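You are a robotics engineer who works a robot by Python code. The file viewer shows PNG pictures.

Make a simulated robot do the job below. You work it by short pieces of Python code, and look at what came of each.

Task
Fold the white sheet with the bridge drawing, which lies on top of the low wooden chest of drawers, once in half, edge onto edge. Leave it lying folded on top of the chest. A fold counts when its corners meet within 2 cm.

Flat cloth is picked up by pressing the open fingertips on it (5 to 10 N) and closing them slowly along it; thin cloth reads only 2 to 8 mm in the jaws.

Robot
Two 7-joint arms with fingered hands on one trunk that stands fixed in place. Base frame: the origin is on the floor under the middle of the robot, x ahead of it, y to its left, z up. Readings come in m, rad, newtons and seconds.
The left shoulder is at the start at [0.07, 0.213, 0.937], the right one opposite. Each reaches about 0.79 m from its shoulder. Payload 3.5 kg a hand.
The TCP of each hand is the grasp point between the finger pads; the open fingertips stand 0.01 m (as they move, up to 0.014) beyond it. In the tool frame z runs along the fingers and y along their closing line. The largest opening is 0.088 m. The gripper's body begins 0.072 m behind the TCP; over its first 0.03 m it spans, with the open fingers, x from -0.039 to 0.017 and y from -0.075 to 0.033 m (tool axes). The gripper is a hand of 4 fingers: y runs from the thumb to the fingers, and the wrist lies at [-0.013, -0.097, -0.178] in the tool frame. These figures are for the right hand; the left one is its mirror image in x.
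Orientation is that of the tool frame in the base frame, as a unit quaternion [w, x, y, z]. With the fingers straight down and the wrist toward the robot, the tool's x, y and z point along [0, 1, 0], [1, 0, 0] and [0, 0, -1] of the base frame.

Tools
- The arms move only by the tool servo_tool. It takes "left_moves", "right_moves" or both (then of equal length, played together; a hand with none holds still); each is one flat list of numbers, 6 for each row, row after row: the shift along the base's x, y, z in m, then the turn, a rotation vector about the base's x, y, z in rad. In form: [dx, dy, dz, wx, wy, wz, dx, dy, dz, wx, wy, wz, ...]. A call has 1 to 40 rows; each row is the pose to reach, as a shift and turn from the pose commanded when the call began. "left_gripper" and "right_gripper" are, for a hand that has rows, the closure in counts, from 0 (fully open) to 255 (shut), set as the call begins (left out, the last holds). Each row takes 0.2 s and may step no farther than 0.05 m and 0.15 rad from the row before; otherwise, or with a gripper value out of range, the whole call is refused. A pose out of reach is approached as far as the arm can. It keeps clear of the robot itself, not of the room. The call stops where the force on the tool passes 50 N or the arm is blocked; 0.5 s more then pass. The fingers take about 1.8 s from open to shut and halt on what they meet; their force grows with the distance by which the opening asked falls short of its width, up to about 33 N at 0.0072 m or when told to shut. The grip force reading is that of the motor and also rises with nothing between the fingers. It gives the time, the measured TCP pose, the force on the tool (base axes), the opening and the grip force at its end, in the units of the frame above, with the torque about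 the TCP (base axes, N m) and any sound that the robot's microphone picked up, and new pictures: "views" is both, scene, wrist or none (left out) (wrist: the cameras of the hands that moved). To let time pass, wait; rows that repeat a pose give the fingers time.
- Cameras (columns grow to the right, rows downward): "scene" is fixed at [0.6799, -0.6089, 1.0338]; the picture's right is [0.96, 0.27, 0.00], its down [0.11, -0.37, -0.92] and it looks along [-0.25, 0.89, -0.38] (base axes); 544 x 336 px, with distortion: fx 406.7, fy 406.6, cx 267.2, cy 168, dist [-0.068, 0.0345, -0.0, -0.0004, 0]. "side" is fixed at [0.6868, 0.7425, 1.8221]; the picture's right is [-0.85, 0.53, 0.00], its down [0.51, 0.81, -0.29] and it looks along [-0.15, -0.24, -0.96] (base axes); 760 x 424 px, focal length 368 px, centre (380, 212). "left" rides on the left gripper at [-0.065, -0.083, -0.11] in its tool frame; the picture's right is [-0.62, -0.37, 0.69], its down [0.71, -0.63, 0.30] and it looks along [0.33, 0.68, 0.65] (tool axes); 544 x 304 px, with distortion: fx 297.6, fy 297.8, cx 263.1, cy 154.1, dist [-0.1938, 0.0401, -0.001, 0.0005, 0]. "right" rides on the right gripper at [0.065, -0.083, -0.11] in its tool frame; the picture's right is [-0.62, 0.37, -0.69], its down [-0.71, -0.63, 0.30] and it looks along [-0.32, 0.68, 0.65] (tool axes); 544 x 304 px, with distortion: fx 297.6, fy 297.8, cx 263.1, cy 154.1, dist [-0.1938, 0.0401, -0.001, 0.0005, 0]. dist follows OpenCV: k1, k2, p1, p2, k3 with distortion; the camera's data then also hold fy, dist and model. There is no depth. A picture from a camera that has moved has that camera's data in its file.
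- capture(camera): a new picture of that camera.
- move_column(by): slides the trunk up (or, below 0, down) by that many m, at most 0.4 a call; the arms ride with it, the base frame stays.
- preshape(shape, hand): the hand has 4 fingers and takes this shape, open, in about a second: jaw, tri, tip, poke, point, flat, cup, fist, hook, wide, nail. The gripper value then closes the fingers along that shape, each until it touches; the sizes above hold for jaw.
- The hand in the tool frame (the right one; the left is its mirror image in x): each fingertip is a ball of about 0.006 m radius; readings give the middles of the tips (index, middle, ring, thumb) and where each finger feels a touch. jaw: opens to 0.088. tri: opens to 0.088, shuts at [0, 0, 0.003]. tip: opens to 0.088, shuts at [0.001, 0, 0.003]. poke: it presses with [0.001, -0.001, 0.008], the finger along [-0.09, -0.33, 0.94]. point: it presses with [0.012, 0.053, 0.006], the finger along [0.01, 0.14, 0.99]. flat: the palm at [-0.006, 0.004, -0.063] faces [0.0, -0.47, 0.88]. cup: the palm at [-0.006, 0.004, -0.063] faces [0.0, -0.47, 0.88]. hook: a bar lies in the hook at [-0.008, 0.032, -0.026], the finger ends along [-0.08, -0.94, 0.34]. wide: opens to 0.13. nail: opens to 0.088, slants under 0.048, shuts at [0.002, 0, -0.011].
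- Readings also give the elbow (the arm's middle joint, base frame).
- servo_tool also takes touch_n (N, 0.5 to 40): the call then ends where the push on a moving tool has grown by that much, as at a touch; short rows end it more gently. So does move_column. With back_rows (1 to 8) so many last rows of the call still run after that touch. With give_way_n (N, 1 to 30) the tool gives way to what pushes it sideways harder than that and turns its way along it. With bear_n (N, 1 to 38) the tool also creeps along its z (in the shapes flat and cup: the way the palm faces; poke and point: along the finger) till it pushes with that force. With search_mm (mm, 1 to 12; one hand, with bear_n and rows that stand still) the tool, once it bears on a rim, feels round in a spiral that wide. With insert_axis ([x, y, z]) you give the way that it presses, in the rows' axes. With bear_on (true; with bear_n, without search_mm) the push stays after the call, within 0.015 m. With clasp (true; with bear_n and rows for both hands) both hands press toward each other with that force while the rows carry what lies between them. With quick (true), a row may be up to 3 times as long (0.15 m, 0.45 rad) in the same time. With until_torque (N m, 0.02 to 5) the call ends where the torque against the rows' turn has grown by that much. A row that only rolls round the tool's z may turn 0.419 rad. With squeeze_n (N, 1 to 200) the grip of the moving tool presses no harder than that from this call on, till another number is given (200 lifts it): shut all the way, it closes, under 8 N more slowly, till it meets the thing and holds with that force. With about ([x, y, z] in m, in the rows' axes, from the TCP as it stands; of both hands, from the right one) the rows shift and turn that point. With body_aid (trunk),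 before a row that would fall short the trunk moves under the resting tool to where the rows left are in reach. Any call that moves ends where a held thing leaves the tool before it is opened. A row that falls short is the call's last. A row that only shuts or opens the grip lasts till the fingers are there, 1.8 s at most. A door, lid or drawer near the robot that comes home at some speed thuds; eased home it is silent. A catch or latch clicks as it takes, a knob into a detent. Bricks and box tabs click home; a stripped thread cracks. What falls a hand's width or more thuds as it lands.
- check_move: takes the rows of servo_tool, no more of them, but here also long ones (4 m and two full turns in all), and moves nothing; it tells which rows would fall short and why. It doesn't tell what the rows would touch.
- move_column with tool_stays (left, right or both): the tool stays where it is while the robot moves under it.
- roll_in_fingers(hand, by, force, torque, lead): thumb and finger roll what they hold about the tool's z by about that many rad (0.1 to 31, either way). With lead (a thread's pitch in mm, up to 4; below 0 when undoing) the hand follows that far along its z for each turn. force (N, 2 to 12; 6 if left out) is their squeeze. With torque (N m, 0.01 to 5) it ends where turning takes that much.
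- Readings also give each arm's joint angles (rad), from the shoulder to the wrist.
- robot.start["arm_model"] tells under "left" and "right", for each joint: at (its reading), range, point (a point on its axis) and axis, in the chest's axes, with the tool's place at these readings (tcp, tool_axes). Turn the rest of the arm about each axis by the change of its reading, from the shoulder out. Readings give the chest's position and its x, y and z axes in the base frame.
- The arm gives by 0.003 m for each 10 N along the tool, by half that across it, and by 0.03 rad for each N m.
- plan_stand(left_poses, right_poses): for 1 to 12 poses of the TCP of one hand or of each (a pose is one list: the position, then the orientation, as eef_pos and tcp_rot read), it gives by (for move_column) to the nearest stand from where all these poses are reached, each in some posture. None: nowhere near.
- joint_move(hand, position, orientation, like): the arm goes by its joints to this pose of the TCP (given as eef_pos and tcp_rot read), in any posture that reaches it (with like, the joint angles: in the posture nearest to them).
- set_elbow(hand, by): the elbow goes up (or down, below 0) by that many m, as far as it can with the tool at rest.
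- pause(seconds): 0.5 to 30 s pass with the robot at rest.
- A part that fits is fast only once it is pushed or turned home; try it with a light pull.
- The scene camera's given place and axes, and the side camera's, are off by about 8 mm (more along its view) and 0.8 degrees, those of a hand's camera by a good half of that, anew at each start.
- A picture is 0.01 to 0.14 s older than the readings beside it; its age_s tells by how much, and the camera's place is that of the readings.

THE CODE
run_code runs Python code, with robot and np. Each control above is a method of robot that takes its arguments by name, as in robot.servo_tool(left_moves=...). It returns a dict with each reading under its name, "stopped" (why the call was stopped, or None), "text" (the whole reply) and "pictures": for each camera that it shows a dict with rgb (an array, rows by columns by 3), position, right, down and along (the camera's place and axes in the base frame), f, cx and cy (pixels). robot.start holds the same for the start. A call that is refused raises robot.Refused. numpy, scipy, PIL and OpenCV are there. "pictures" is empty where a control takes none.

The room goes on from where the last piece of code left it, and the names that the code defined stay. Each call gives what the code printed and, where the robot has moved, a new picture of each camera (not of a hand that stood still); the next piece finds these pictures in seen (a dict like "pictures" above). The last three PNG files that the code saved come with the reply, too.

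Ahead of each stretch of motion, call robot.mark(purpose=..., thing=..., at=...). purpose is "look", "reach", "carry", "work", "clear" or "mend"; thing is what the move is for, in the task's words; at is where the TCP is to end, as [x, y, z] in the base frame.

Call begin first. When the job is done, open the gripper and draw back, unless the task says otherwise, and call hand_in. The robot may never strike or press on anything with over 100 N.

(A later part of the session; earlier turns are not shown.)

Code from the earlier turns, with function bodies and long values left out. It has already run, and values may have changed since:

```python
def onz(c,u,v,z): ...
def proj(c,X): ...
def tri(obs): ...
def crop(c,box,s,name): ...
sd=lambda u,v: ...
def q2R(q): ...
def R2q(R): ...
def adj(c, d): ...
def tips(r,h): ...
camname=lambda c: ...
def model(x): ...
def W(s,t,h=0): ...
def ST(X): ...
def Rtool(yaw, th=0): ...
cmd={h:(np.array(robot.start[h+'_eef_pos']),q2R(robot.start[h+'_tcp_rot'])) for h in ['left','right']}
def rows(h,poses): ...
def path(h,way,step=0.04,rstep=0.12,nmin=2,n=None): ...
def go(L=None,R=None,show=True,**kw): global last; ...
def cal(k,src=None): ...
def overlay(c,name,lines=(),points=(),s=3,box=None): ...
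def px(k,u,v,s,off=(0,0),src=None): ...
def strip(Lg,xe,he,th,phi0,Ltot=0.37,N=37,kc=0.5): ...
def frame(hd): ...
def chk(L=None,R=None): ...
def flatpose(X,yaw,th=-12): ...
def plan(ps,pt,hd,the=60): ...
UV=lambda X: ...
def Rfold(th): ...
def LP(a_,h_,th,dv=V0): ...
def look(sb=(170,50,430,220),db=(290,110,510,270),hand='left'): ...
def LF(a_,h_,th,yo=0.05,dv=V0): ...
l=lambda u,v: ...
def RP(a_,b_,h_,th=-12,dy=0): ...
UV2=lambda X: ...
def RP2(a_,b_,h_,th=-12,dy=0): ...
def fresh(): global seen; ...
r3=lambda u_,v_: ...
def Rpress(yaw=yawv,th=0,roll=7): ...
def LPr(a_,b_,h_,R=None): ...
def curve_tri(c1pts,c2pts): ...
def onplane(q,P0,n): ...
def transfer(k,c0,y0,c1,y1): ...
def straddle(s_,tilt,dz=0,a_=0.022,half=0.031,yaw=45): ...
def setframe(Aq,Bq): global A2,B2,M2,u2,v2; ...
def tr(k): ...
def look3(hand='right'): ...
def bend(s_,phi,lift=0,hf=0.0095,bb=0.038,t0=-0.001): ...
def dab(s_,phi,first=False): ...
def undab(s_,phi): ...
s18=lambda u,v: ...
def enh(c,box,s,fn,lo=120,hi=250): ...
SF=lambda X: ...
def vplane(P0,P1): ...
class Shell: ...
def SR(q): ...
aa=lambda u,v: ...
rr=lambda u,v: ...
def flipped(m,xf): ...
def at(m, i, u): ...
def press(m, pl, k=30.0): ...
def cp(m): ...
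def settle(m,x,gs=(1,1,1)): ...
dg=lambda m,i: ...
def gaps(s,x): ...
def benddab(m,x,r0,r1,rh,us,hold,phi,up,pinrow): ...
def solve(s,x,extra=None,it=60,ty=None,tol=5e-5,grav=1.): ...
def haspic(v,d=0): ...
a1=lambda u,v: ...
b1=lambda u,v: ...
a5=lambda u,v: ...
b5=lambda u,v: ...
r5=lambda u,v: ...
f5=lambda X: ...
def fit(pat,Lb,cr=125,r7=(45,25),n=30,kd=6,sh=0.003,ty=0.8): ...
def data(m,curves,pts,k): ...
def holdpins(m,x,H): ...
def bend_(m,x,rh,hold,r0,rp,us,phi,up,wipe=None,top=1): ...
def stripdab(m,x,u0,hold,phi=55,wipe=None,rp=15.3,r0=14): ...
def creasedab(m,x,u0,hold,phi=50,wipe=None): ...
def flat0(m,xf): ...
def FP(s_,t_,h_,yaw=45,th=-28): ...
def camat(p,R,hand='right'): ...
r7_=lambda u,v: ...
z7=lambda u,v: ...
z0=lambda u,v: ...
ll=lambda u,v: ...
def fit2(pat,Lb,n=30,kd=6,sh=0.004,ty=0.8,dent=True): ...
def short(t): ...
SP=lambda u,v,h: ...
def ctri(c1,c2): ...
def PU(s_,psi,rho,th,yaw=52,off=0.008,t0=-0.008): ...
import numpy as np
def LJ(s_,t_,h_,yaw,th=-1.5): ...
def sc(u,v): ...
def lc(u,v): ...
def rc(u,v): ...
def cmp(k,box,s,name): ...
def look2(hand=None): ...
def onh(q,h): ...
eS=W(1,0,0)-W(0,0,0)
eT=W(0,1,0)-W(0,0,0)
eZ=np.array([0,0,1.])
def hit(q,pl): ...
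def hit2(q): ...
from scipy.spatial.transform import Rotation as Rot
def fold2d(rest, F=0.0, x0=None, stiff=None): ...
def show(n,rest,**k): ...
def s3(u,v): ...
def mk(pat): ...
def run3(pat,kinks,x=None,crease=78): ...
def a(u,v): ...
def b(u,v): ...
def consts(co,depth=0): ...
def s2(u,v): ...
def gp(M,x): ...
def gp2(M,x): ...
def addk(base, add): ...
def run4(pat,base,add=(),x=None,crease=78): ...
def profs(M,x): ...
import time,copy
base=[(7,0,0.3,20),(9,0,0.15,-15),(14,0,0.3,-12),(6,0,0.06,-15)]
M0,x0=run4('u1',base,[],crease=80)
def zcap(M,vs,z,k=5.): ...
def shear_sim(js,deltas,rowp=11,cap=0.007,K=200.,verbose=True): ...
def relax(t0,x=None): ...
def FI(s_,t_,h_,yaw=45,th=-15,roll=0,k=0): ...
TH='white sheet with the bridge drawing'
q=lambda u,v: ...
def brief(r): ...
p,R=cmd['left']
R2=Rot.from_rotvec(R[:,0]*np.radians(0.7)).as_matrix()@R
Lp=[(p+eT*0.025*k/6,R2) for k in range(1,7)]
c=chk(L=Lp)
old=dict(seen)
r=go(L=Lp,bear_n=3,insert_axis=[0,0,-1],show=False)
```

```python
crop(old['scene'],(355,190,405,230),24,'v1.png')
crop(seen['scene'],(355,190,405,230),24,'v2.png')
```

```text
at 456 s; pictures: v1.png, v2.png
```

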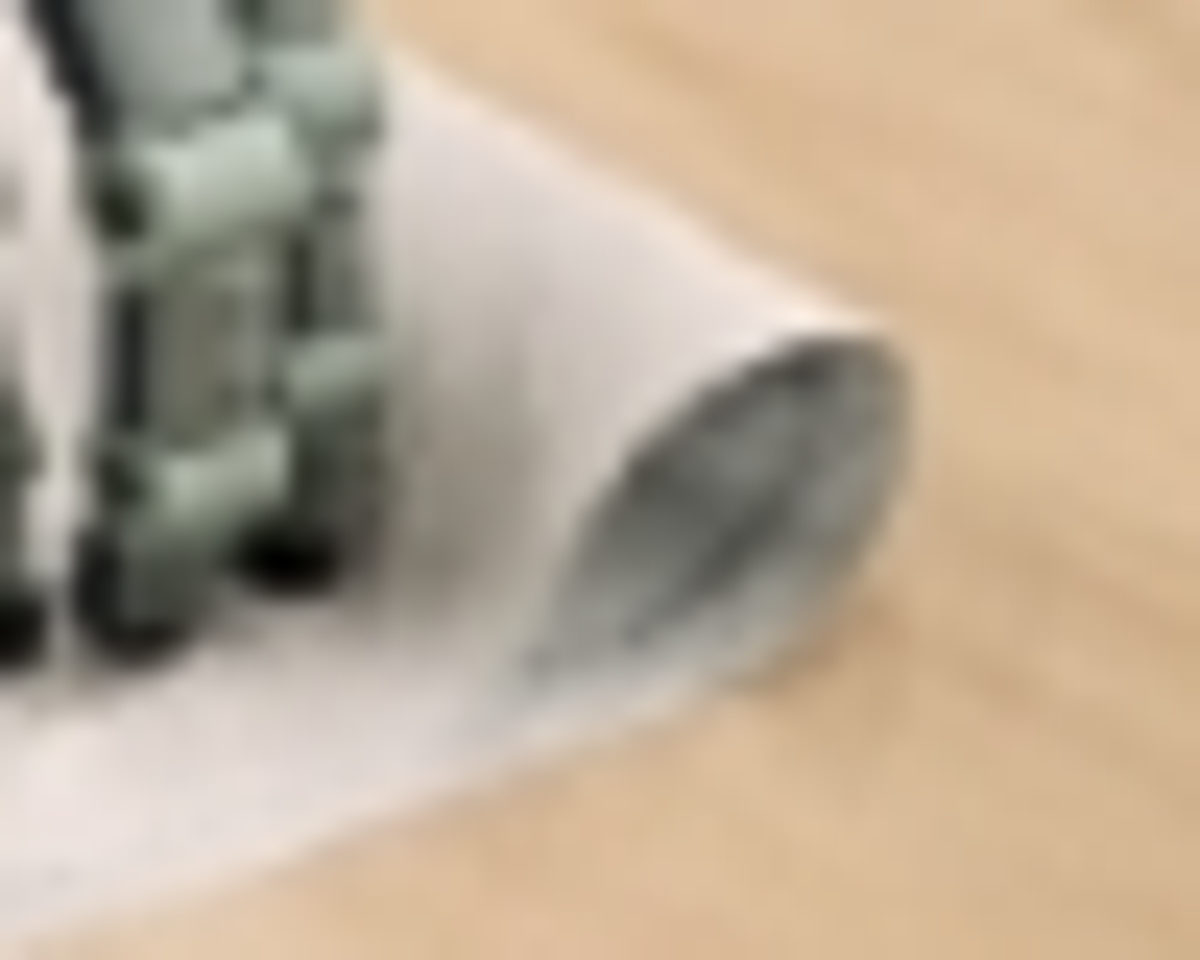

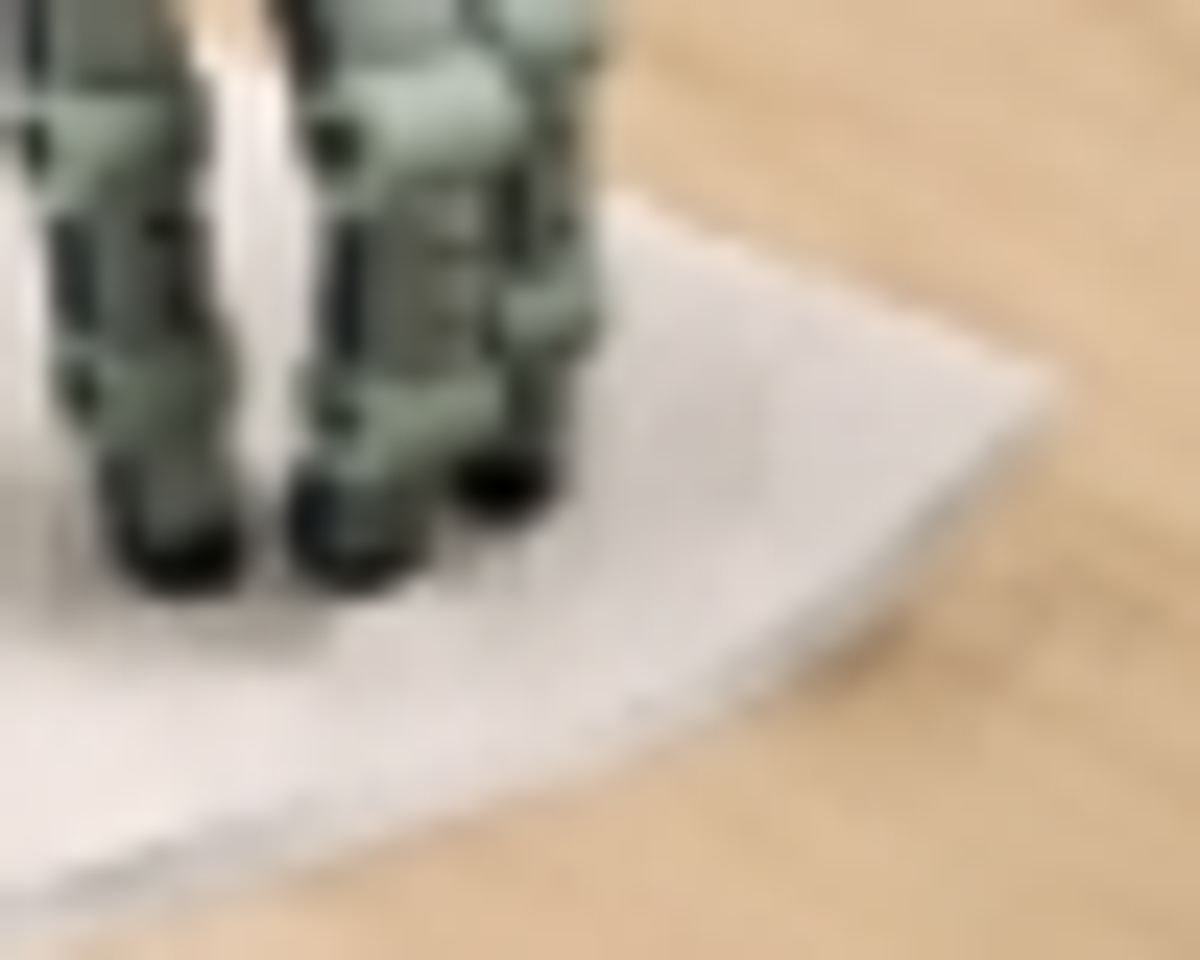

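```python
def light_sim(Mb,xb,js,deltas,rowp=11,z=0.006,K=200.):
    M=copy.copy(Mb);M.t0=Mb.t0.copy();M.ty=np.radians(100);M.kc=100.;M.ks=600.;I=M.id;x=xb.copy()
    low=[I[0,0],I[0,-1],I[2,0]];P0=x[low].copy()
    vs=[I[rowp,j] for j in js]
    for zz in (0.015,0.009,z):
        x=M.solve(x,extra=lambda y:[M.pin(low,P0,(0,1),K),zcap(M,vs,zz,K)],it=60);M.yield_(x)
    e2=x[I[4,0]]-x[I[0,0]];e2[2]=0;e2/=np.linalg.norm(e2)
    d0=(x[I[rowp,js[0]]]-x[I[16-rowp,js[0]]])@e2
    P=x[vs].copy();P[:,2]=z;out=[]
    for d in deltas:
        T_=P+e2*(d-d0)
        for rep in range(3):
            x=M.solve(x,extra=lambda y:[M.pin(low,P0,(0,1),K),M.pin(vs,T_,k=K)],it=60,tol=5e-6);M.yield_(x)
        th=np.degrees(M.ang(x));F=K*(T_-x[vs])
        print('d %3.0f'%(d*1e3),'T',np.round(F@e2,3),'N',np.round(-F[:,2],3),'lat',np.round(F[:,0],3),'ratio %.2f'%((F@e2).sum()/-F[:,2].sum()),'r7..11 at B',[int(th[M.row(k)][0]) for k in range(7,12)],'mid',[int(th[M.row(k)][4]) for k in range(7,12)],'Cz %.0f'%(x[I[16,0],2]*1e3))
        out.append((d,M.t0.copy(),x.copy()))
    return out
for rowp in (10,11,12):
    print('row',rowp);o=light_sim(M0,x0,[1,5],np.arange(-0.005,0.05,0.0075),rowp)
```

```text
row 10
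d  -5 T [0.05  0.104] N [0.012 0.08 ] lat [0.033 0.034] ratio 1.68 r7..11 at B [44, 137, 2, -11, -5] mid [23, 141, 26, -9, -6] Cz 7
d   2 T [0.122 0.148] N [0.003 0.142] lat [0.04  0.058] ratio 1.86 r7..11 at B [25, 139, 27, -16, -5] mid [9, 136, 56, -13, -9] Cz 7
d  10 T [0.144 0.184] N [0.021 0.222] lat [0.033 0.071] ratio 1.35 r7..11 at B [15, 130, 58, -27, -3] mid [1, 126, 80, -18, -11] Cz 7
d  17 T [0.144 0.213] N [0.028 0.307] lat [0.044 0.061] ratio 1.07 r7..11 at B [11, 119, 83, -39, -3] mid [0, 113, 101, -26, -11] Cz 7
d  25 T [0.119 0.204] N [0.039 0.38 ] lat [0.055 0.051] ratio 0.77 r7..11 at B [7, 109, 104, -47, -4] mid [0, 98, 118, -31, -11] Cz 6
d  32 T [0.098 0.157] N [0.07  0.422] lat [0.051 0.056] ratio 0.52 r7..11 at B [4, 98, 122, -50, -4] mid [-1, 79, 134, -30, -12] Cz 6
d  40 T [0.067 0.054] N [0.14  0.385] lat [-0.006  0.085] ratio 0.23 r7..11 at B [2, 80, 136, -47, -6] mid [-2, 46, 145, -12, -17] Cz 4
d  48 T [0.093 0.313] N [0.131 0.182] lat [0.011 0.146] ratio 1.30 r7..11 at B [1, 59, 146, -39, -7] mid [-1, 24, 155, 0, -12] Cz 4
row 11
d  -5 T [0.062 0.045] N [-0.012  0.071] lat [0.037 0.036] ratio 1.80 r7..11 at B [44, 126, 8, 3, -10] mid [29, 124, 30, 11, -14] Cz 7
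d   2 T [0.093 0.075] N [-0.018  0.106] lat [0.045 0.046] ratio 1.91 r7..11 at B [32, 124, 25, 12, -19] mid [18, 119, 47, 16, -18] Cz 7
d  10 T [0.102 0.098] N [-0.017  0.14 ] lat [0.044 0.048] ratio 1.62 r7..11 at B [24, 117, 41, 22, -28] mid [10, 112, 62, 21, -22] Cz 8
d  17 T [0.109 0.116] N [-0.015  0.17 ] lat [0.047 0.054] ratio 1.45 r7..11 at B [17, 111, 53, 30, -34] mid [5, 103, 76, 25, -25] Cz 7
d  25 T [0.106 0.135] N [0.008 0.165] lat [0.018 0.054] ratio 1.40 r7..11 at B [13, 103, 64, 39, -42] mid [2, 88, 102, 15, -23] Cz 6
d  32 T [0.11  0.157] N [0.021 0.161] lat [0.009 0.057] ratio 1.47 r7..11 at B [9, 94, 75, 45, -48] mid [0, 72, 117, 15, -23] Cz 6
d  40 T [0.119 0.209] N [0.033 0.133] lat [-0.002  0.066] ratio 1.98 r7..11 at B [7, 82, 87, 47, -50] mid [0, 53, 130, 15, -21] Cz 5
d  48 T [0.144 0.366] N [0.038 0.087] lat [-0.011  0.093] ratio 4.06 r7..11 at B [4, 70, 97, 50, -52] mid [0, 34, 141, 17, -19] Cz 4
row 12
d  -5 T [0.061 0.01 ] N [-0.015  0.059] lat [0.029 0.031] ratio 1.62 r7..11 at B [43, 119, 9, 9, -6] mid [32, 115, 22, 19, 1] Cz 5
d   2 T [0.086 0.022] N [-0.028  0.088] lat [0.041 0.039] ratio 1.82 r7..11 at B [35, 116, 20, 21, -7] mid [24, 112, 30, 29, 3] Cz 7
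d  10 T [0.09  0.039] N [-0.036  0.118] lat [0.046 0.04 ] ratio 1.57 r7..11 at B [30, 110, 27, 32, -4] mid [18, 107, 36, 38, 4] Cz 7
d  17 T [0.095 0.052] N [-0.042  0.149] lat [0.054 0.044] ratio 1.38 r7..11 at B [25, 105, 33, 41, -2] mid [13, 102, 42, 46, 5] Cz 8
d  25 T [0.1   0.062] N [-0.051  0.183] lat [0.062 0.051] ratio 1.23 r7..11 at B [21, 101, 37, 49, 0] mid [9, 97, 46, 55, 6] Cz 8
d  32 T [0.104 0.07 ] N [-0.059  0.215] lat [0.068 0.058] ratio 1.11 r7..11 at B [17, 96, 41, 57, 2] mid [6, 91, 49, 64, 7] Cz 8
d  40 T [0.106 0.08 ] N [-0.066  0.248] lat [0.074 0.064] ratio 1.02 r7..11 at B [13, 92, 43, 64, 6] mid [3, 85, 51, 73, 7] Cz 9
d  48 T [0.107 0.087] N [-0.071  0.281] lat [0.076 0.067] ratio 0.93 r7..11 at B [11, 88, 44, 72, 10] mid [2, 78, 52, 82, 8] Cz 9
at 456 s; pictures: none, as the robot has not moved
```

```python
def ev(add,crease=80,b_=base):
    M,x=run4('u1',b_,add,crease=crease);return gp2(M,x)
print('base',ev([]))
for u1 in (0.06,0.11,0.17):
    print('u<',u1)
    print('  10/6',ev([(10,0,u1,55),(6,0,u1,-45)]))
    print('  10  ',ev([(10,0,u1,55)]))
    print('  9/7 ',ev([(9,0,u1,55),(7,0,u1,-55)]))
    print('  9   ',ev([(9,0,u1,55)]))
    print('  11/5',ev([(11,0,u1,55),(5,0,u1,-55)]))
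    print('  7   ',ev([(7,0,u1,-20)]))
print('crease +15 at A end',ev([(8,0.21,0.3,15)]))
print('crease +15 at B end',ev([(8,0,0.1,15)]))
print('crease -30 at A end',ev([(8,0.21,0.3,-30)]))
print('crease -30 at B end',ev([(8,0,0.1,-30)]))
pl_=vplane(W(0.113,0.04,0),W(0.114,0.25,0))
for nm,src,pts in (('pressed',old,[(520,690),(570,530),(640,420),(780,335),(880,325),(915,400),(880,530),(800,650),(700,700),(300,850)]),('now',seen,[(1065,380),(930,530),(800,660),(650,740),(300,860)])):
    print(nm,[tuple(np.round(ST(onplane(px('scene',u,v,24,(355,190),src),*pl_))[1:]*1e3).astype(int).tolist()) for u,v in pts])
```

```text
base C  17.6 -16.7  1.4 =24.3 | D  16.7   6.0  1.4 =17.8 | top 39
u< 0.06
  10/6 C  10.0  -5.2  1.5 =11.3 | D   9.8   7.0  1.7 =12.2 | top 39
  10   C  12.6  -9.7  1.5 =15.9 | D  12.3   5.7  1.5 =13.6 | top 39
  9/7  C   8.0  -3.0  1.5 = 8.7 | D   8.1   5.3  1.4 = 9.8 | top 45
  9    C  11.5  -9.5  1.4 =15.0 | D  11.3   5.2  1.5 =12.5 | top 39
  11/5 C  12.9  -9.6  1.5 =16.1 | D  12.5   7.3  1.9 =14.6 | top 35
  7    C  16.3 -14.8  1.4 =22.1 | D  15.7   5.9  1.4 =16.8 | top 41
u< 0.11
  10/6 C   5.5   4.1  1.5 = 7.0 | D   5.4   9.7  2.0 =11.3 | top 42
  10   C   8.4  -2.1  1.5 = 8.8 | D   8.3   6.8  1.6 =10.9 | top 44
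  9/7  C   3.0   7.9  1.5 = 8.6 | D   3.1   9.0  1.9 = 9.7 | top 43
  9    C   7.0  -2.9  1.5 = 7.7 | D   6.9   5.7  1.7 = 9.1 | top 38
  11/5 C  10.2  -3.7  1.5 =10.9 | D   9.7   9.2  2.1 =13.6 | top 38
  7    C  16.0 -13.2  1.4 =20.8 | D  15.4   6.7  1.4 =16.9 | top 42
u< 0.17
  10/6 C   4.4  10.5  1.5 =11.5 | D   4.2  14.5  2.5 =15.3 | top 45
  10   C   6.2   4.2  1.5 = 7.7 | D   6.0   9.9  1.7 =11.7 | top 46
  9/7  C   2.7  14.1  1.5 =14.5 | D   2.6  16.0  3.7 =16.6 | top 41
  9    C   4.9   1.6  1.5 = 5.3 | D   4.8   7.5  1.9 = 9.1 | top 36
  11/5 C   9.3   0.7  1.5 = 9.5 | D   8.9  12.1  2.0 =15.1 | top 43
  7    C  16.4 -12.2  1.4 =20.5 | D  15.8   8.4  1.5 =17.9 | top 41
crease +15 at A end C  16.3 -16.1  1.4 =23.0 | D  15.6   4.8  1.3 =16.4 | top 39
crease +15 at B end C  14.1 -13.5  1.4 =19.6 | D  13.6   5.2  1.6 =14.6 | top 35
crease -30 at A end C  19.7 -17.5  1.4 =26.5 | D  18.7   8.5  2.4 =20.6 | top 41
crease -30 at B end C  25.8 -24.9  0.7 =35.9 | D  24.1   7.5  1.2 =25.2 | top 47
pressed [(186, 8), (190, 22), (196, 31), (211, 34), (223, 32), (228, 24), (226, 12), (218, 3), (207, 1), (163, 0)]
now [(246, 21), (232, 10), (218, 2), (202, -1), (164, -1)]
at 456 s; pictures: none, as the robot has not moved
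```

```python
def mk(Lb,crease,sets):
    M=Shell(pat='u1',Lb=Lb,ty=3.0);x=M.prof([0,0,0,0,0,0,8,23,113,26,16,8,3,-1,-2,-14])
    M.t0[M.row(8)]=np.radians(crease)
    for (rw,u0,u1,deg) in sets:
        ix=M.row(rw); ix=ix[(M.hu[ix]>=u0)&(M.hu[ix]<=u1)];M.t0[ix]+=np.radians(deg)
    for k in range(6): x=M.solve(x,it=80,tol=1e-5)
    return M,x
def pressed(Mb,xb,K=200.):
    M=copy.copy(Mb);M.t0=Mb.t0.copy();M.kc=100.;M.ks=600.;I=M.id;x=xb.copy()
    low=[I[0,0],I[0,-1],I[2,0]];P0=x[low].copy()
    for z in (0.015,0.008,0.0028,0.0028):
        x=M.solve(x,extra=lambda y:[M.pin(low,P0,(0,1),K),zcap(M,[I[11,1],I[11,5]],z,K),zcap(M,[I[10,1]],z*1.5,K)],it=60)
    return M,x
def pts(M,x,j=0):
    p=x[M.id[:,j]];return [(int(round((q[1]-p[0,1])*1e3+41)),int(round(q[2]*1e3))) for q in p[6:12]]
for Lb,cr,sets in [(0.08,80,base),(0.065,50,[]),(0.06,30,[]),(0.055,10,[]),(0.065,50,[(7,0,0.3,20)]),(0.07,60,[(7,0,0.3,20)])]:
    M,x=mk(Lb,cr,sets);print(Lb,cr,sets,gp2(M,x));print('   free B',pts(M,x),'A',pts(M,x,-1))
    M2,x2=pressed(M,x);print('   pressed B',pts(M2,x2),gp2(M2,x2))
```

```text
0.08 80 [(7, 0, 0.3, 20), (9, 0, 0.15, -15), (14, 0, 0.3, -12), (6, 0, 0.06, -15)] C  17.6 -16.7  1.4 =24.3 | D  16.7   6.0  1.4 =17.8 | top 39
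   free B [(198, 4), (223, 14), (229, 39), (203, 35), (177, 30), (152, 23)] A [(198, 1), (225, 1), (247, 14), (226, 29), (200, 33), (174, 29)]
   pressed B [(198, 1), (225, 2), (230, 28), (208, 14), (184, 4), (158, 2)] C  13.0 -13.8  6.2 =20.0 | D  12.5   2.9  6.6 =14.4 | top 29
0.065 50 [] C  33.3 -14.8  1.4 =36.5 | D  30.1  28.7  1.1 =41.6 | top 41
   free B [(198, 1), (221, 14), (227, 40), (201, 40), (176, 32), (152, 21)] A [(198, 1), (224, 1), (250, 3), (243, 28), (219, 39), (193, 37)]
   pressed B [(198, 1), (224, 4), (229, 29), (206, 17), (184, 3), (157, 2)] C  22.9 -13.3  1.5 =26.5 | D  21.3  16.6  1.5 =27.0 | top 32
0.06 30 [] C  51.4 -22.9  1.2 =56.3 | D  43.7  43.9  0.0 =62.0 | top 45
   free B [(198, 3), (217, 19), (213, 45), (187, 44), (163, 33), (140, 21)] A [(198, 1), (224, 1), (250, 2), (251, 27), (229, 41), (203, 39)]
   pressed B [(192, 18), (181, 41), (155, 39), (139, 18), (119, 3), (93, 2)] C  74.0 -69.4 -0.0 =101.5 | D  61.1  16.7  0.0 =63.3 | top 43
0.055 10 [] C  80.9 -34.8  0.5 =88.1 | D  62.7  67.6 -0.0 =92.2 | top 48
   free B [(196, 6), (208, 29), (190, 48), (165, 43), (142, 31), (120, 18)] A [(196, 1), (222, 1), (248, 1), (262, 23), (244, 41), (219, 39)]
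   pressed B [(142, 47), (117, 43), (94, 30), (75, 13), (52, 3), (26, 2)] C 115.4 -124.4  0.0 =169.7 | D  89.8  -4.1  0.0 =89.9 | top 47
0.065 50 [(7, 0, 0.3, 20)] C  29.4 -26.6  1.0 =39.6 | D  27.0  11.2  0.9 =29.2 | top 42
   free B [(198, 2), (220, 16), (216, 42), (190, 37), (166, 27), (142, 17)] A [(198, 1), (224, 1), (246, 15), (228, 34), (202, 37), (177, 32)]
   pressed B [(198, 1), (220, 15), (204, 35), (184, 18), (163, 3), (137, 2)] C  31.3 -33.1  0.7 =45.6 | D  28.7   5.8  1.2 =29.3 | top 35
0.07 60 [(7, 0, 0.3, 20)] C  24.0 -21.5  1.3 =32.2 | D  22.4   9.4  1.1 =24.3 | top 40
   free B [(198, 2), (222, 14), (222, 40), (196, 37), (172, 28), (147, 18)] A [(198, 1), (224, 1), (247, 15), (228, 32), (202, 37), (176, 32)]
   pressed B [(198, 1), (224, 8), (217, 33), (196, 18), (174, 3), (148, 2)] C  22.1 -22.9  1.3 =31.9 | D  20.8   4.8  1.5 =21.4 | top 33
at 456 s; pictures: none, as the robot has not moved
```

```python
locked=dict(seen)
r=robot.pause(seconds=8);brief(r);print(r['left_mean force'],r['right_mean force'])
p,R=cmd['left']
hs=[0.001,0.002,0.004,0.006,0.009,0.012,0.016,0.02,0.025,0.031,0.038,0.042]
Lp=[(p+eZ*h_-eT*0.012*(h_/0.042),R) for h_ in hs]
c=chk(L=Lp);assert 'every row' in c
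robot.mark(purpose='mend',thing=TH,at=[float(v) for v in Lp[-1][0]])
r=go(L=Lp,show=False);brief(r)
fresh();look2('left')
```

```text
left [[0.1483, 0.1792, 0.0065], [0.1449, 0.1943, 0.0063], [0.1447, 0.2077, 0.011], [0.2406, 0.1905, 0.008]] F [0.4 0.1 2. ] T [-0.02 -0.02  0.  ] None
right [[0.1343, 0.0441, 0.0111], [0.1158, 0.0515, 0.0065], [0.0973, 0.0434, 0.0073], [0.1583, 0.0055, 0.0228]] F [-0.8 -1.6  5.9] T [-0.52 -0.03 -0.09] None
None 466.1
[-0.25, -0.48, 2.25] [0.11, 0.1, 5.12]
left [[0.1475, 0.167, 0.0473], [0.1447, 0.181, 0.0478], [0.144, 0.1954, 0.0518], [0.2448, 0.179, 0.0488]] F [-0.3  0.4 -0.2] T [ 0.04 -0.02 -0.02] None
right [[0.1346, 0.0453, 0.0109], [0.116, 0.0521, 0.0058], [0.0975, 0.0446, 0.0071], [0.1585, 0.0067, 0.0226]] F [-1.2  0.6  5.4] T [-0.42 -0.02 -0.06] None
None 469.1
at 469 s; pictures: scene, left, side, v1.png, v2.png, v_hand.png
```

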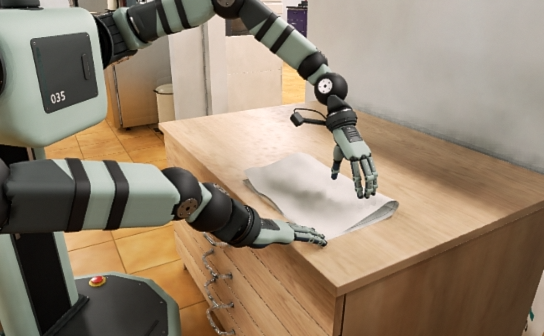

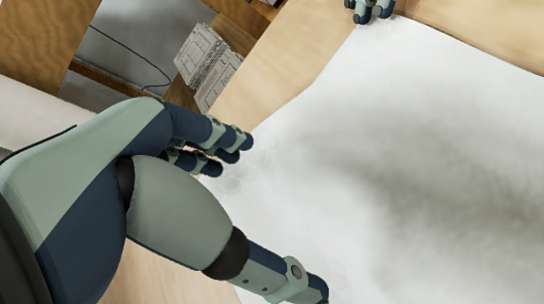

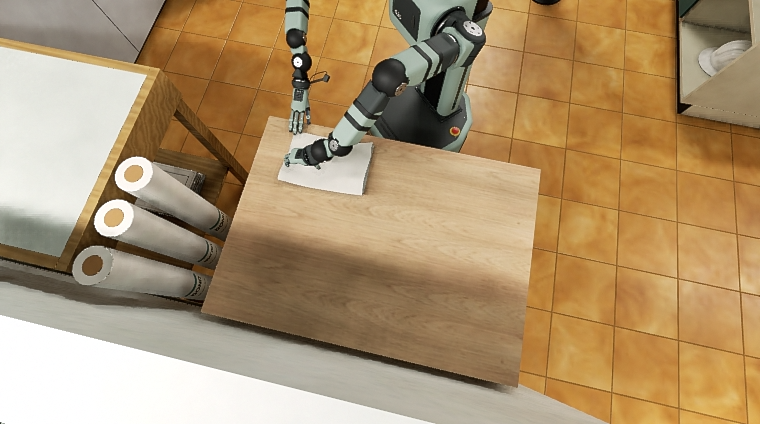

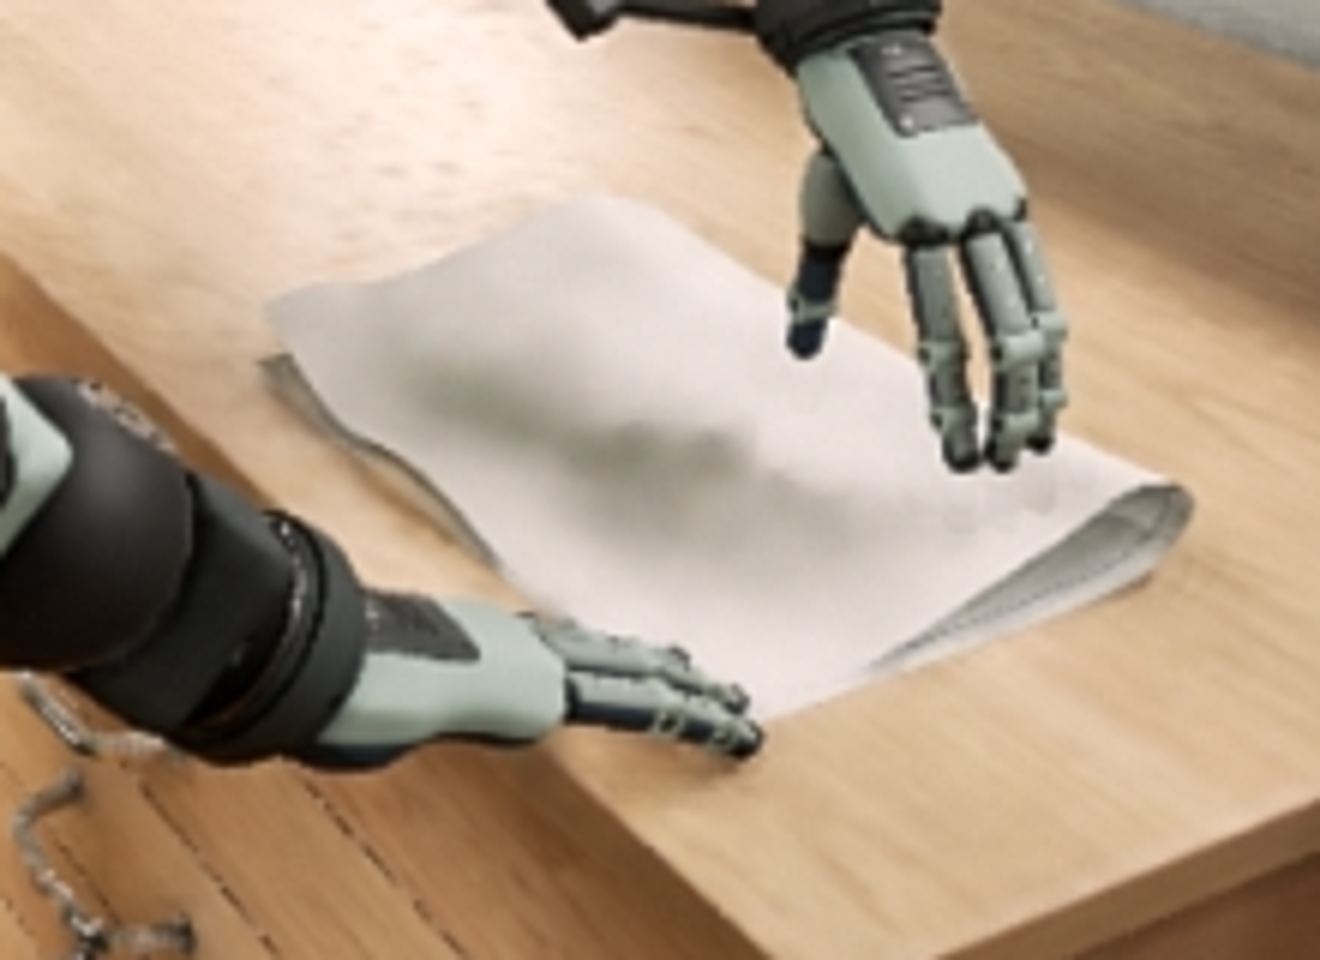

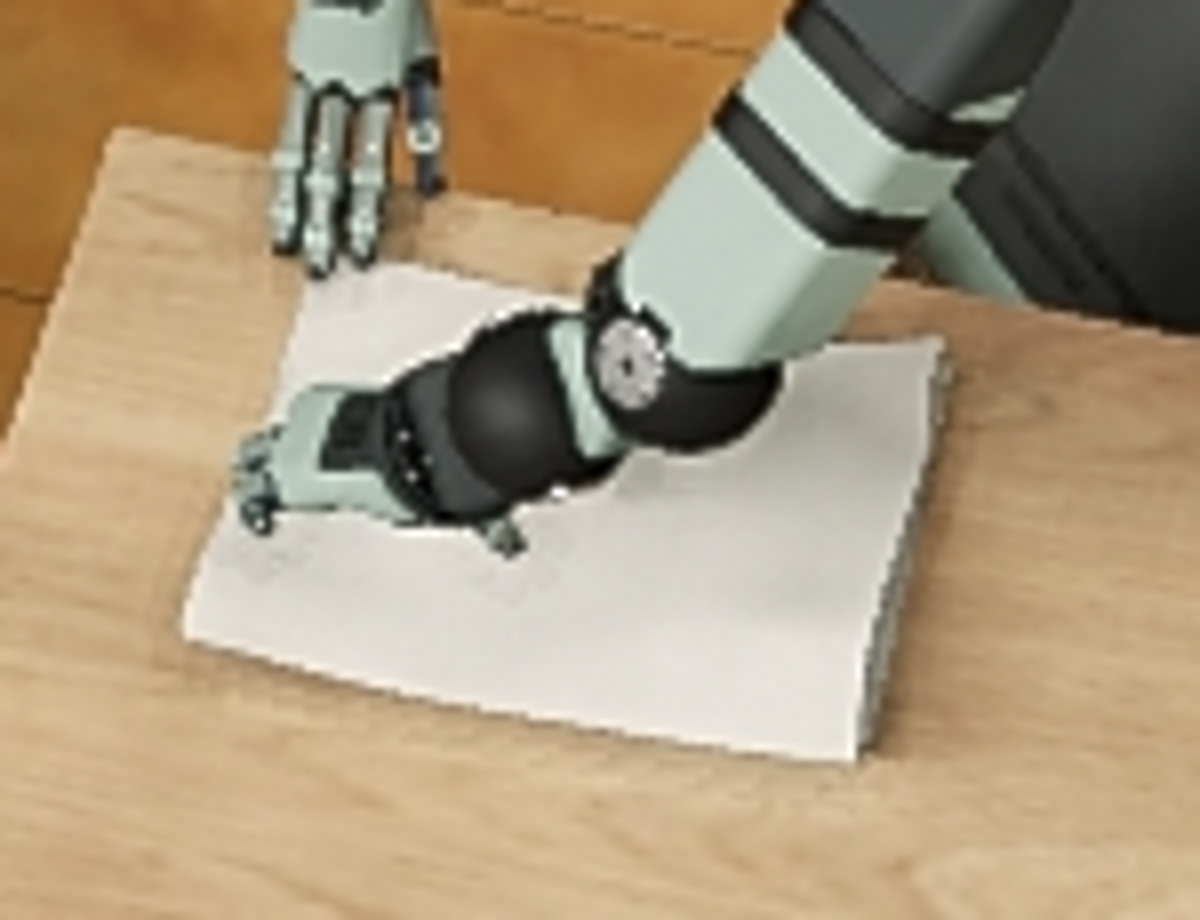

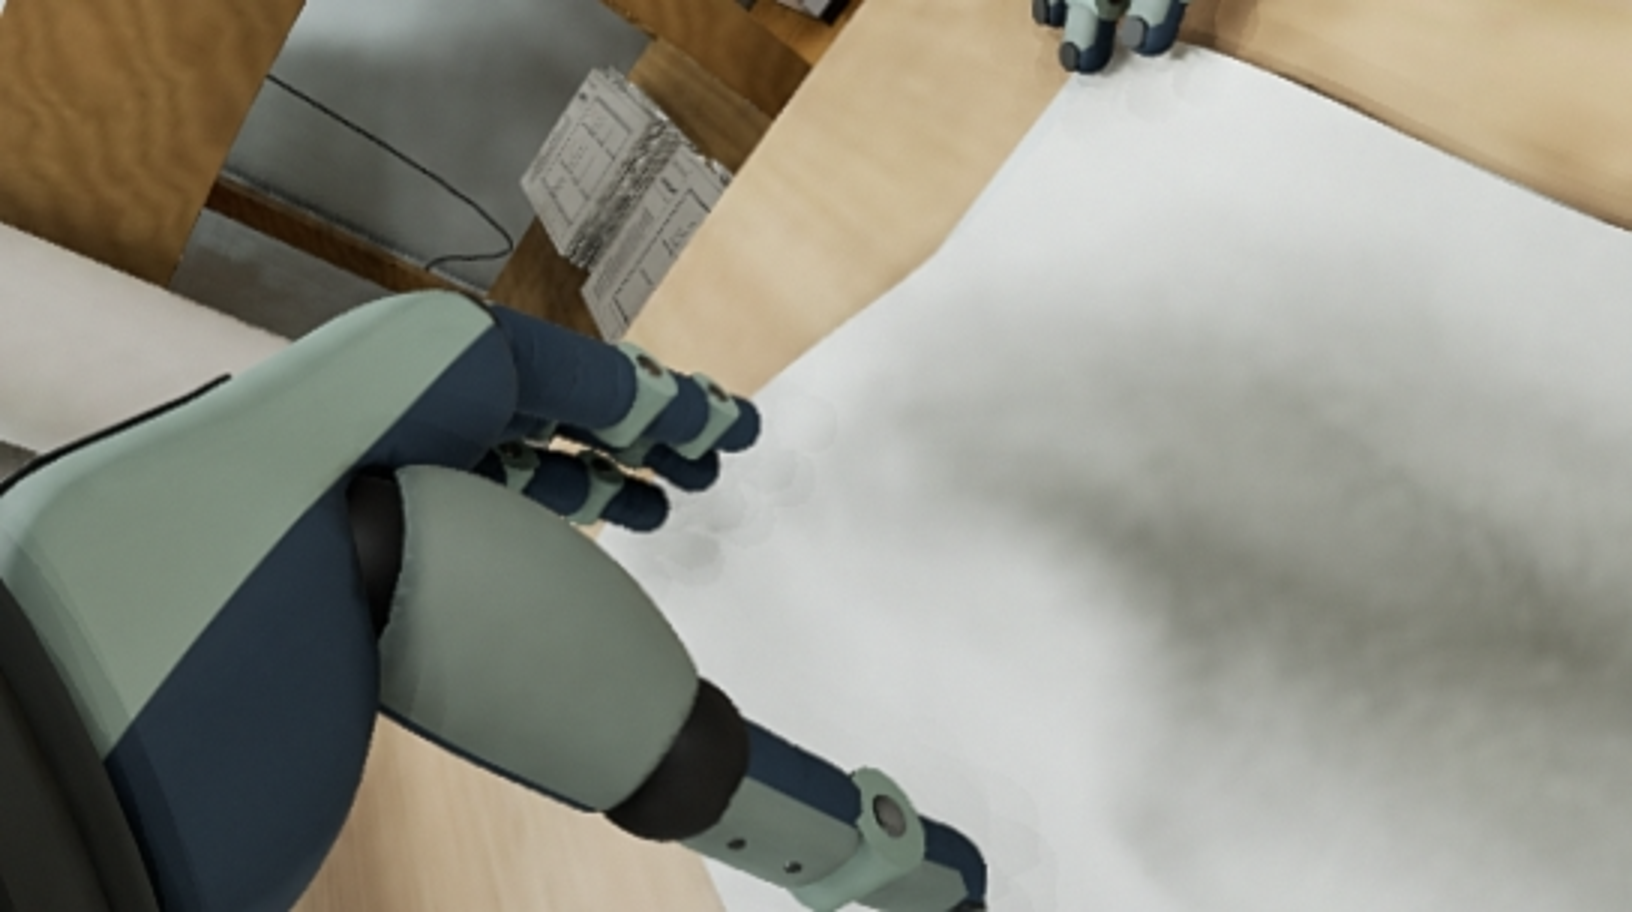

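```python
crop(seen['left'],(320,0,440,70),12,'v1.png')
crop(seen['right'],(180,0,400,140),7,'v_hand.png')
crop(seen['scene'],(345,180,410,235),18,'v2.png')
print('D',ST(tri([a(263,308),b(943,338)])[0]),tri([a(263,308),b(943,338)])[1])
print('apex',ST(tri([a(1190,497),b(185,637)])[0]),tri([a(1190,497),b(185,637)])[1])
```

```text
D [0.40267646 0.04045559 0.0311651 ] [np.float64(0.0), np.float64(0.0)]
apex [0.11636755 0.24556089 0.02646668] [np.float64(0.0006), np.float64(0.0006)]
at 469 s; pictures: v1.png, v_hand.png, v2.png
```

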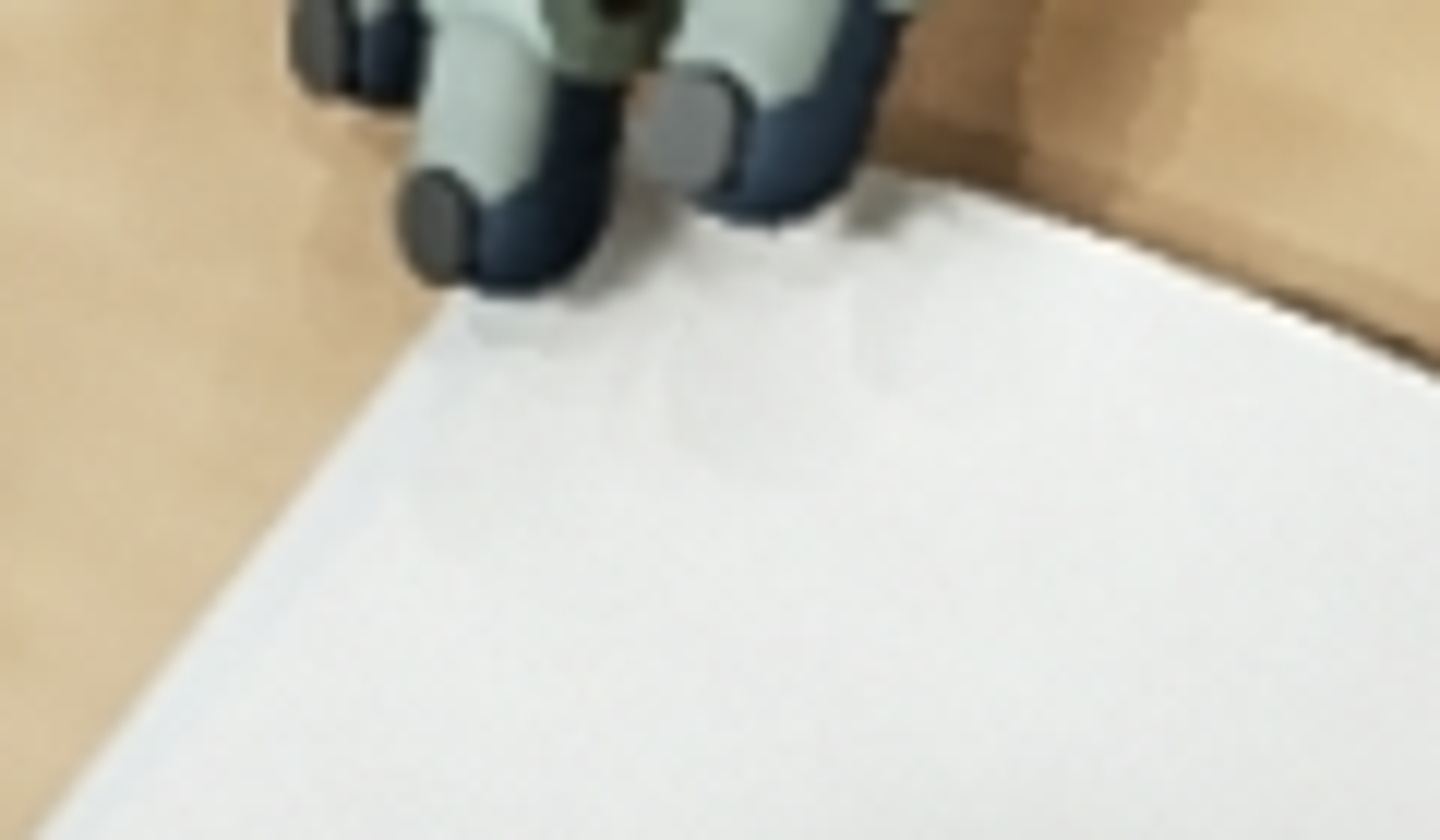

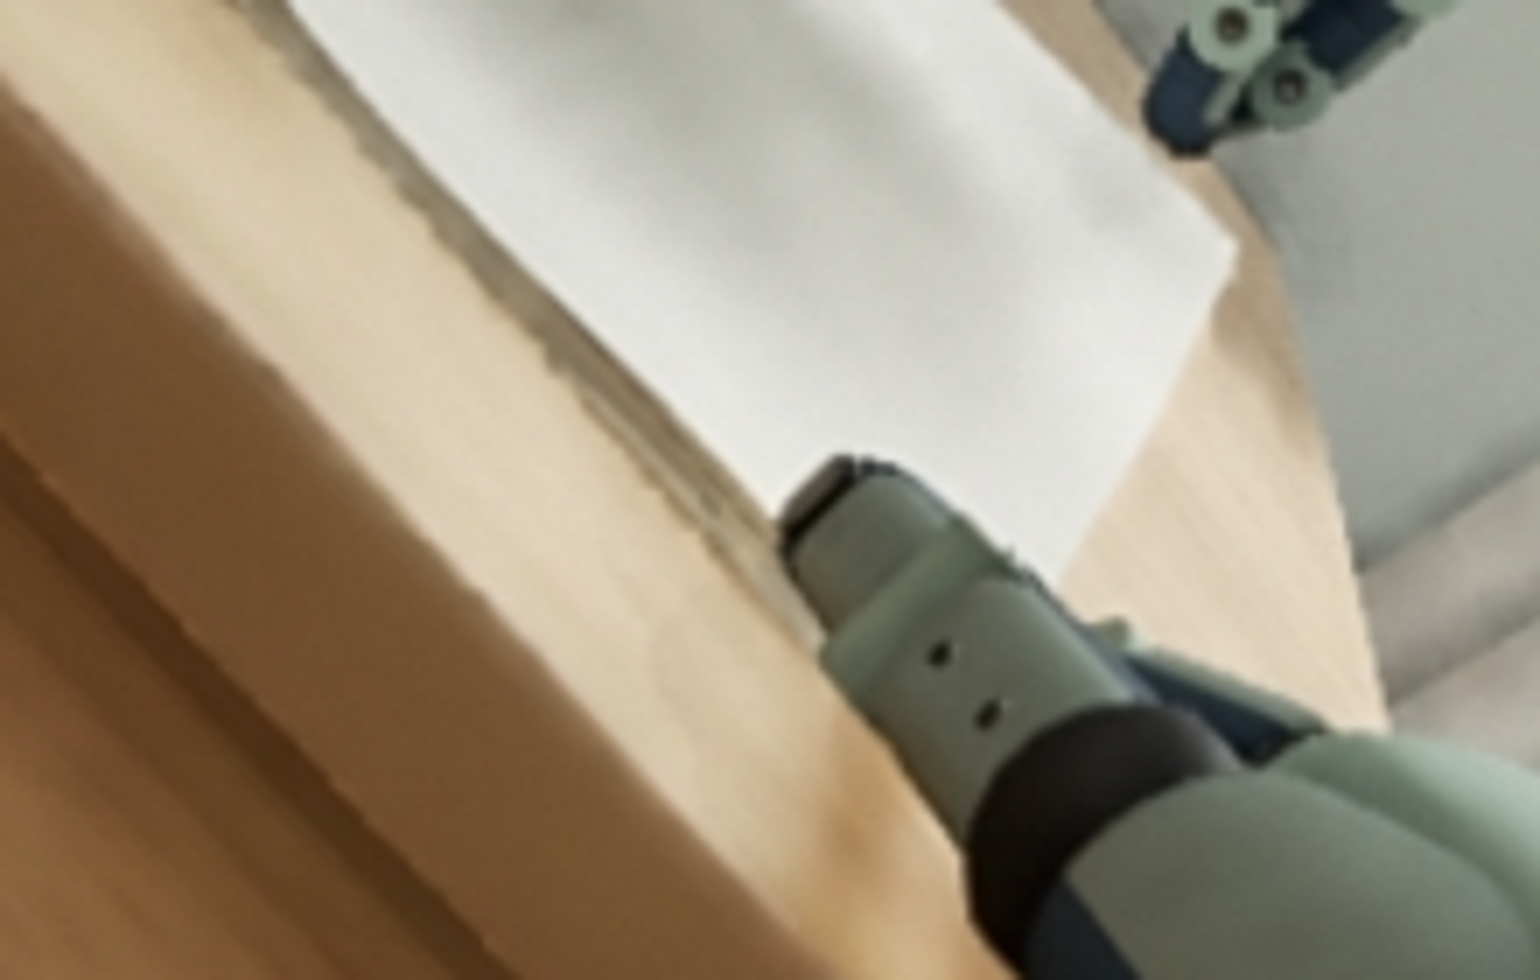

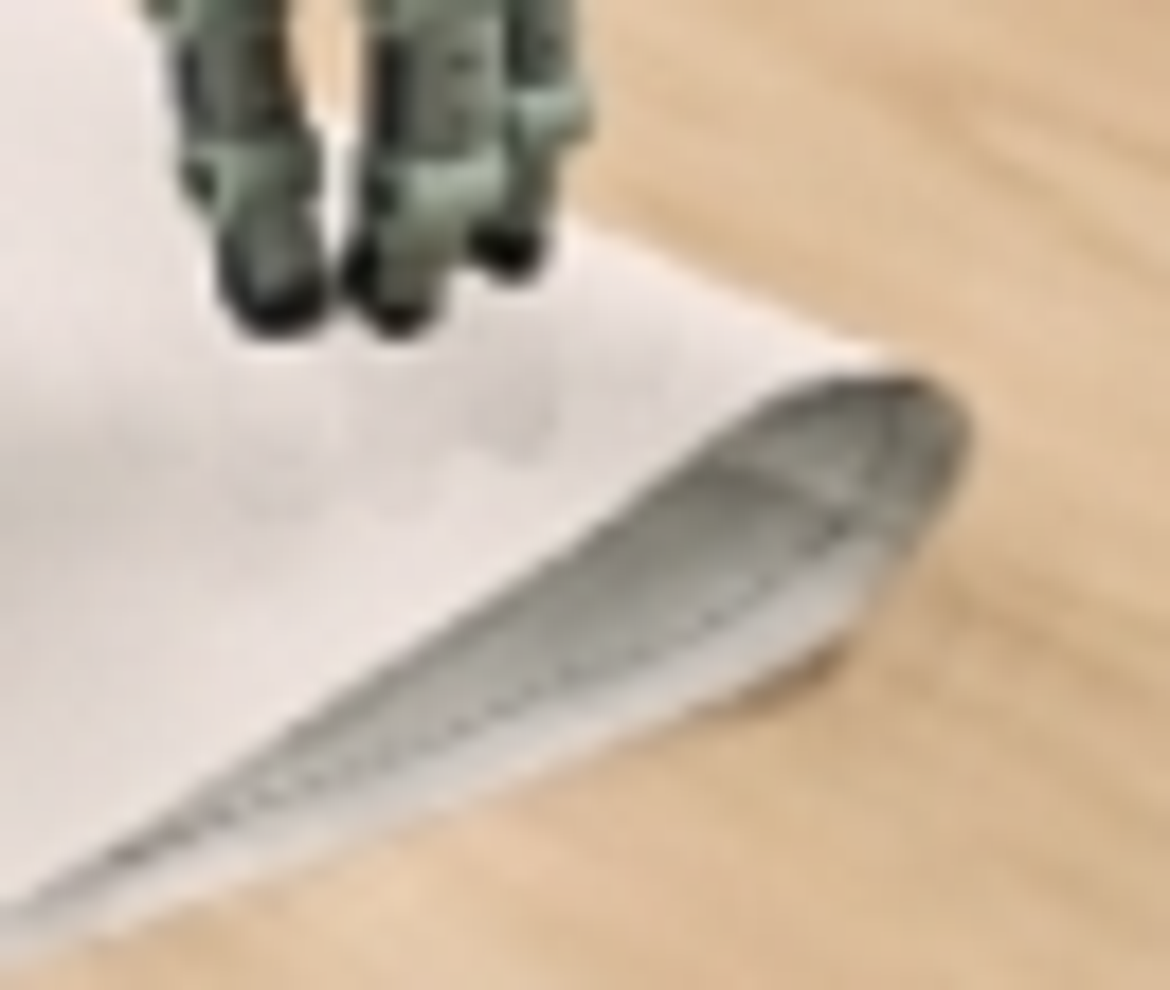

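```python
p,R=(np.array(r['right_eef_pos']),q2R(r['right_tcp_rot']));cmd['right']=(p,R)
hs=[0.001,0.002,0.003,0.004,0.0055,0.007,0.009,0.012,0.016,0.022,0.03,0.038,0.044]
Rp=[(p+eZ*h_+(-eT*0.035-eS*0.03)*max(0,(h_-0.009)/0.035),R) for h_ in hs]
c=chk(R=Rp);assert 'every row' in c
robot.mark(purpose='clear',thing=TH,at=[float(v) for v in Rp[-1][0]])
held=dict(seen)
r=go(R=Rp,show=False);brief(r)
fresh();look2('left')
```

```text
left [[0.1473, 0.167, 0.047], [0.1445, 0.1811, 0.0475], [0.1437, 0.1955, 0.0515], [0.2446, 0.1791, 0.0485]] F [-0.3  0.   0.1] T [-0.02 -0.02  0.02] None
right [[0.1053, 0.0089, 0.053], [0.0873, 0.016, 0.0469], [0.0683, 0.0082, 0.0491], [0.1292, -0.0295, 0.0652]] F [0.2 1.2 0.3] T [0.   0.01 0.02] None
None 474.5
at 475 s; pictures: scene, right, side, v1.png, v2.png, v_hand.png
```

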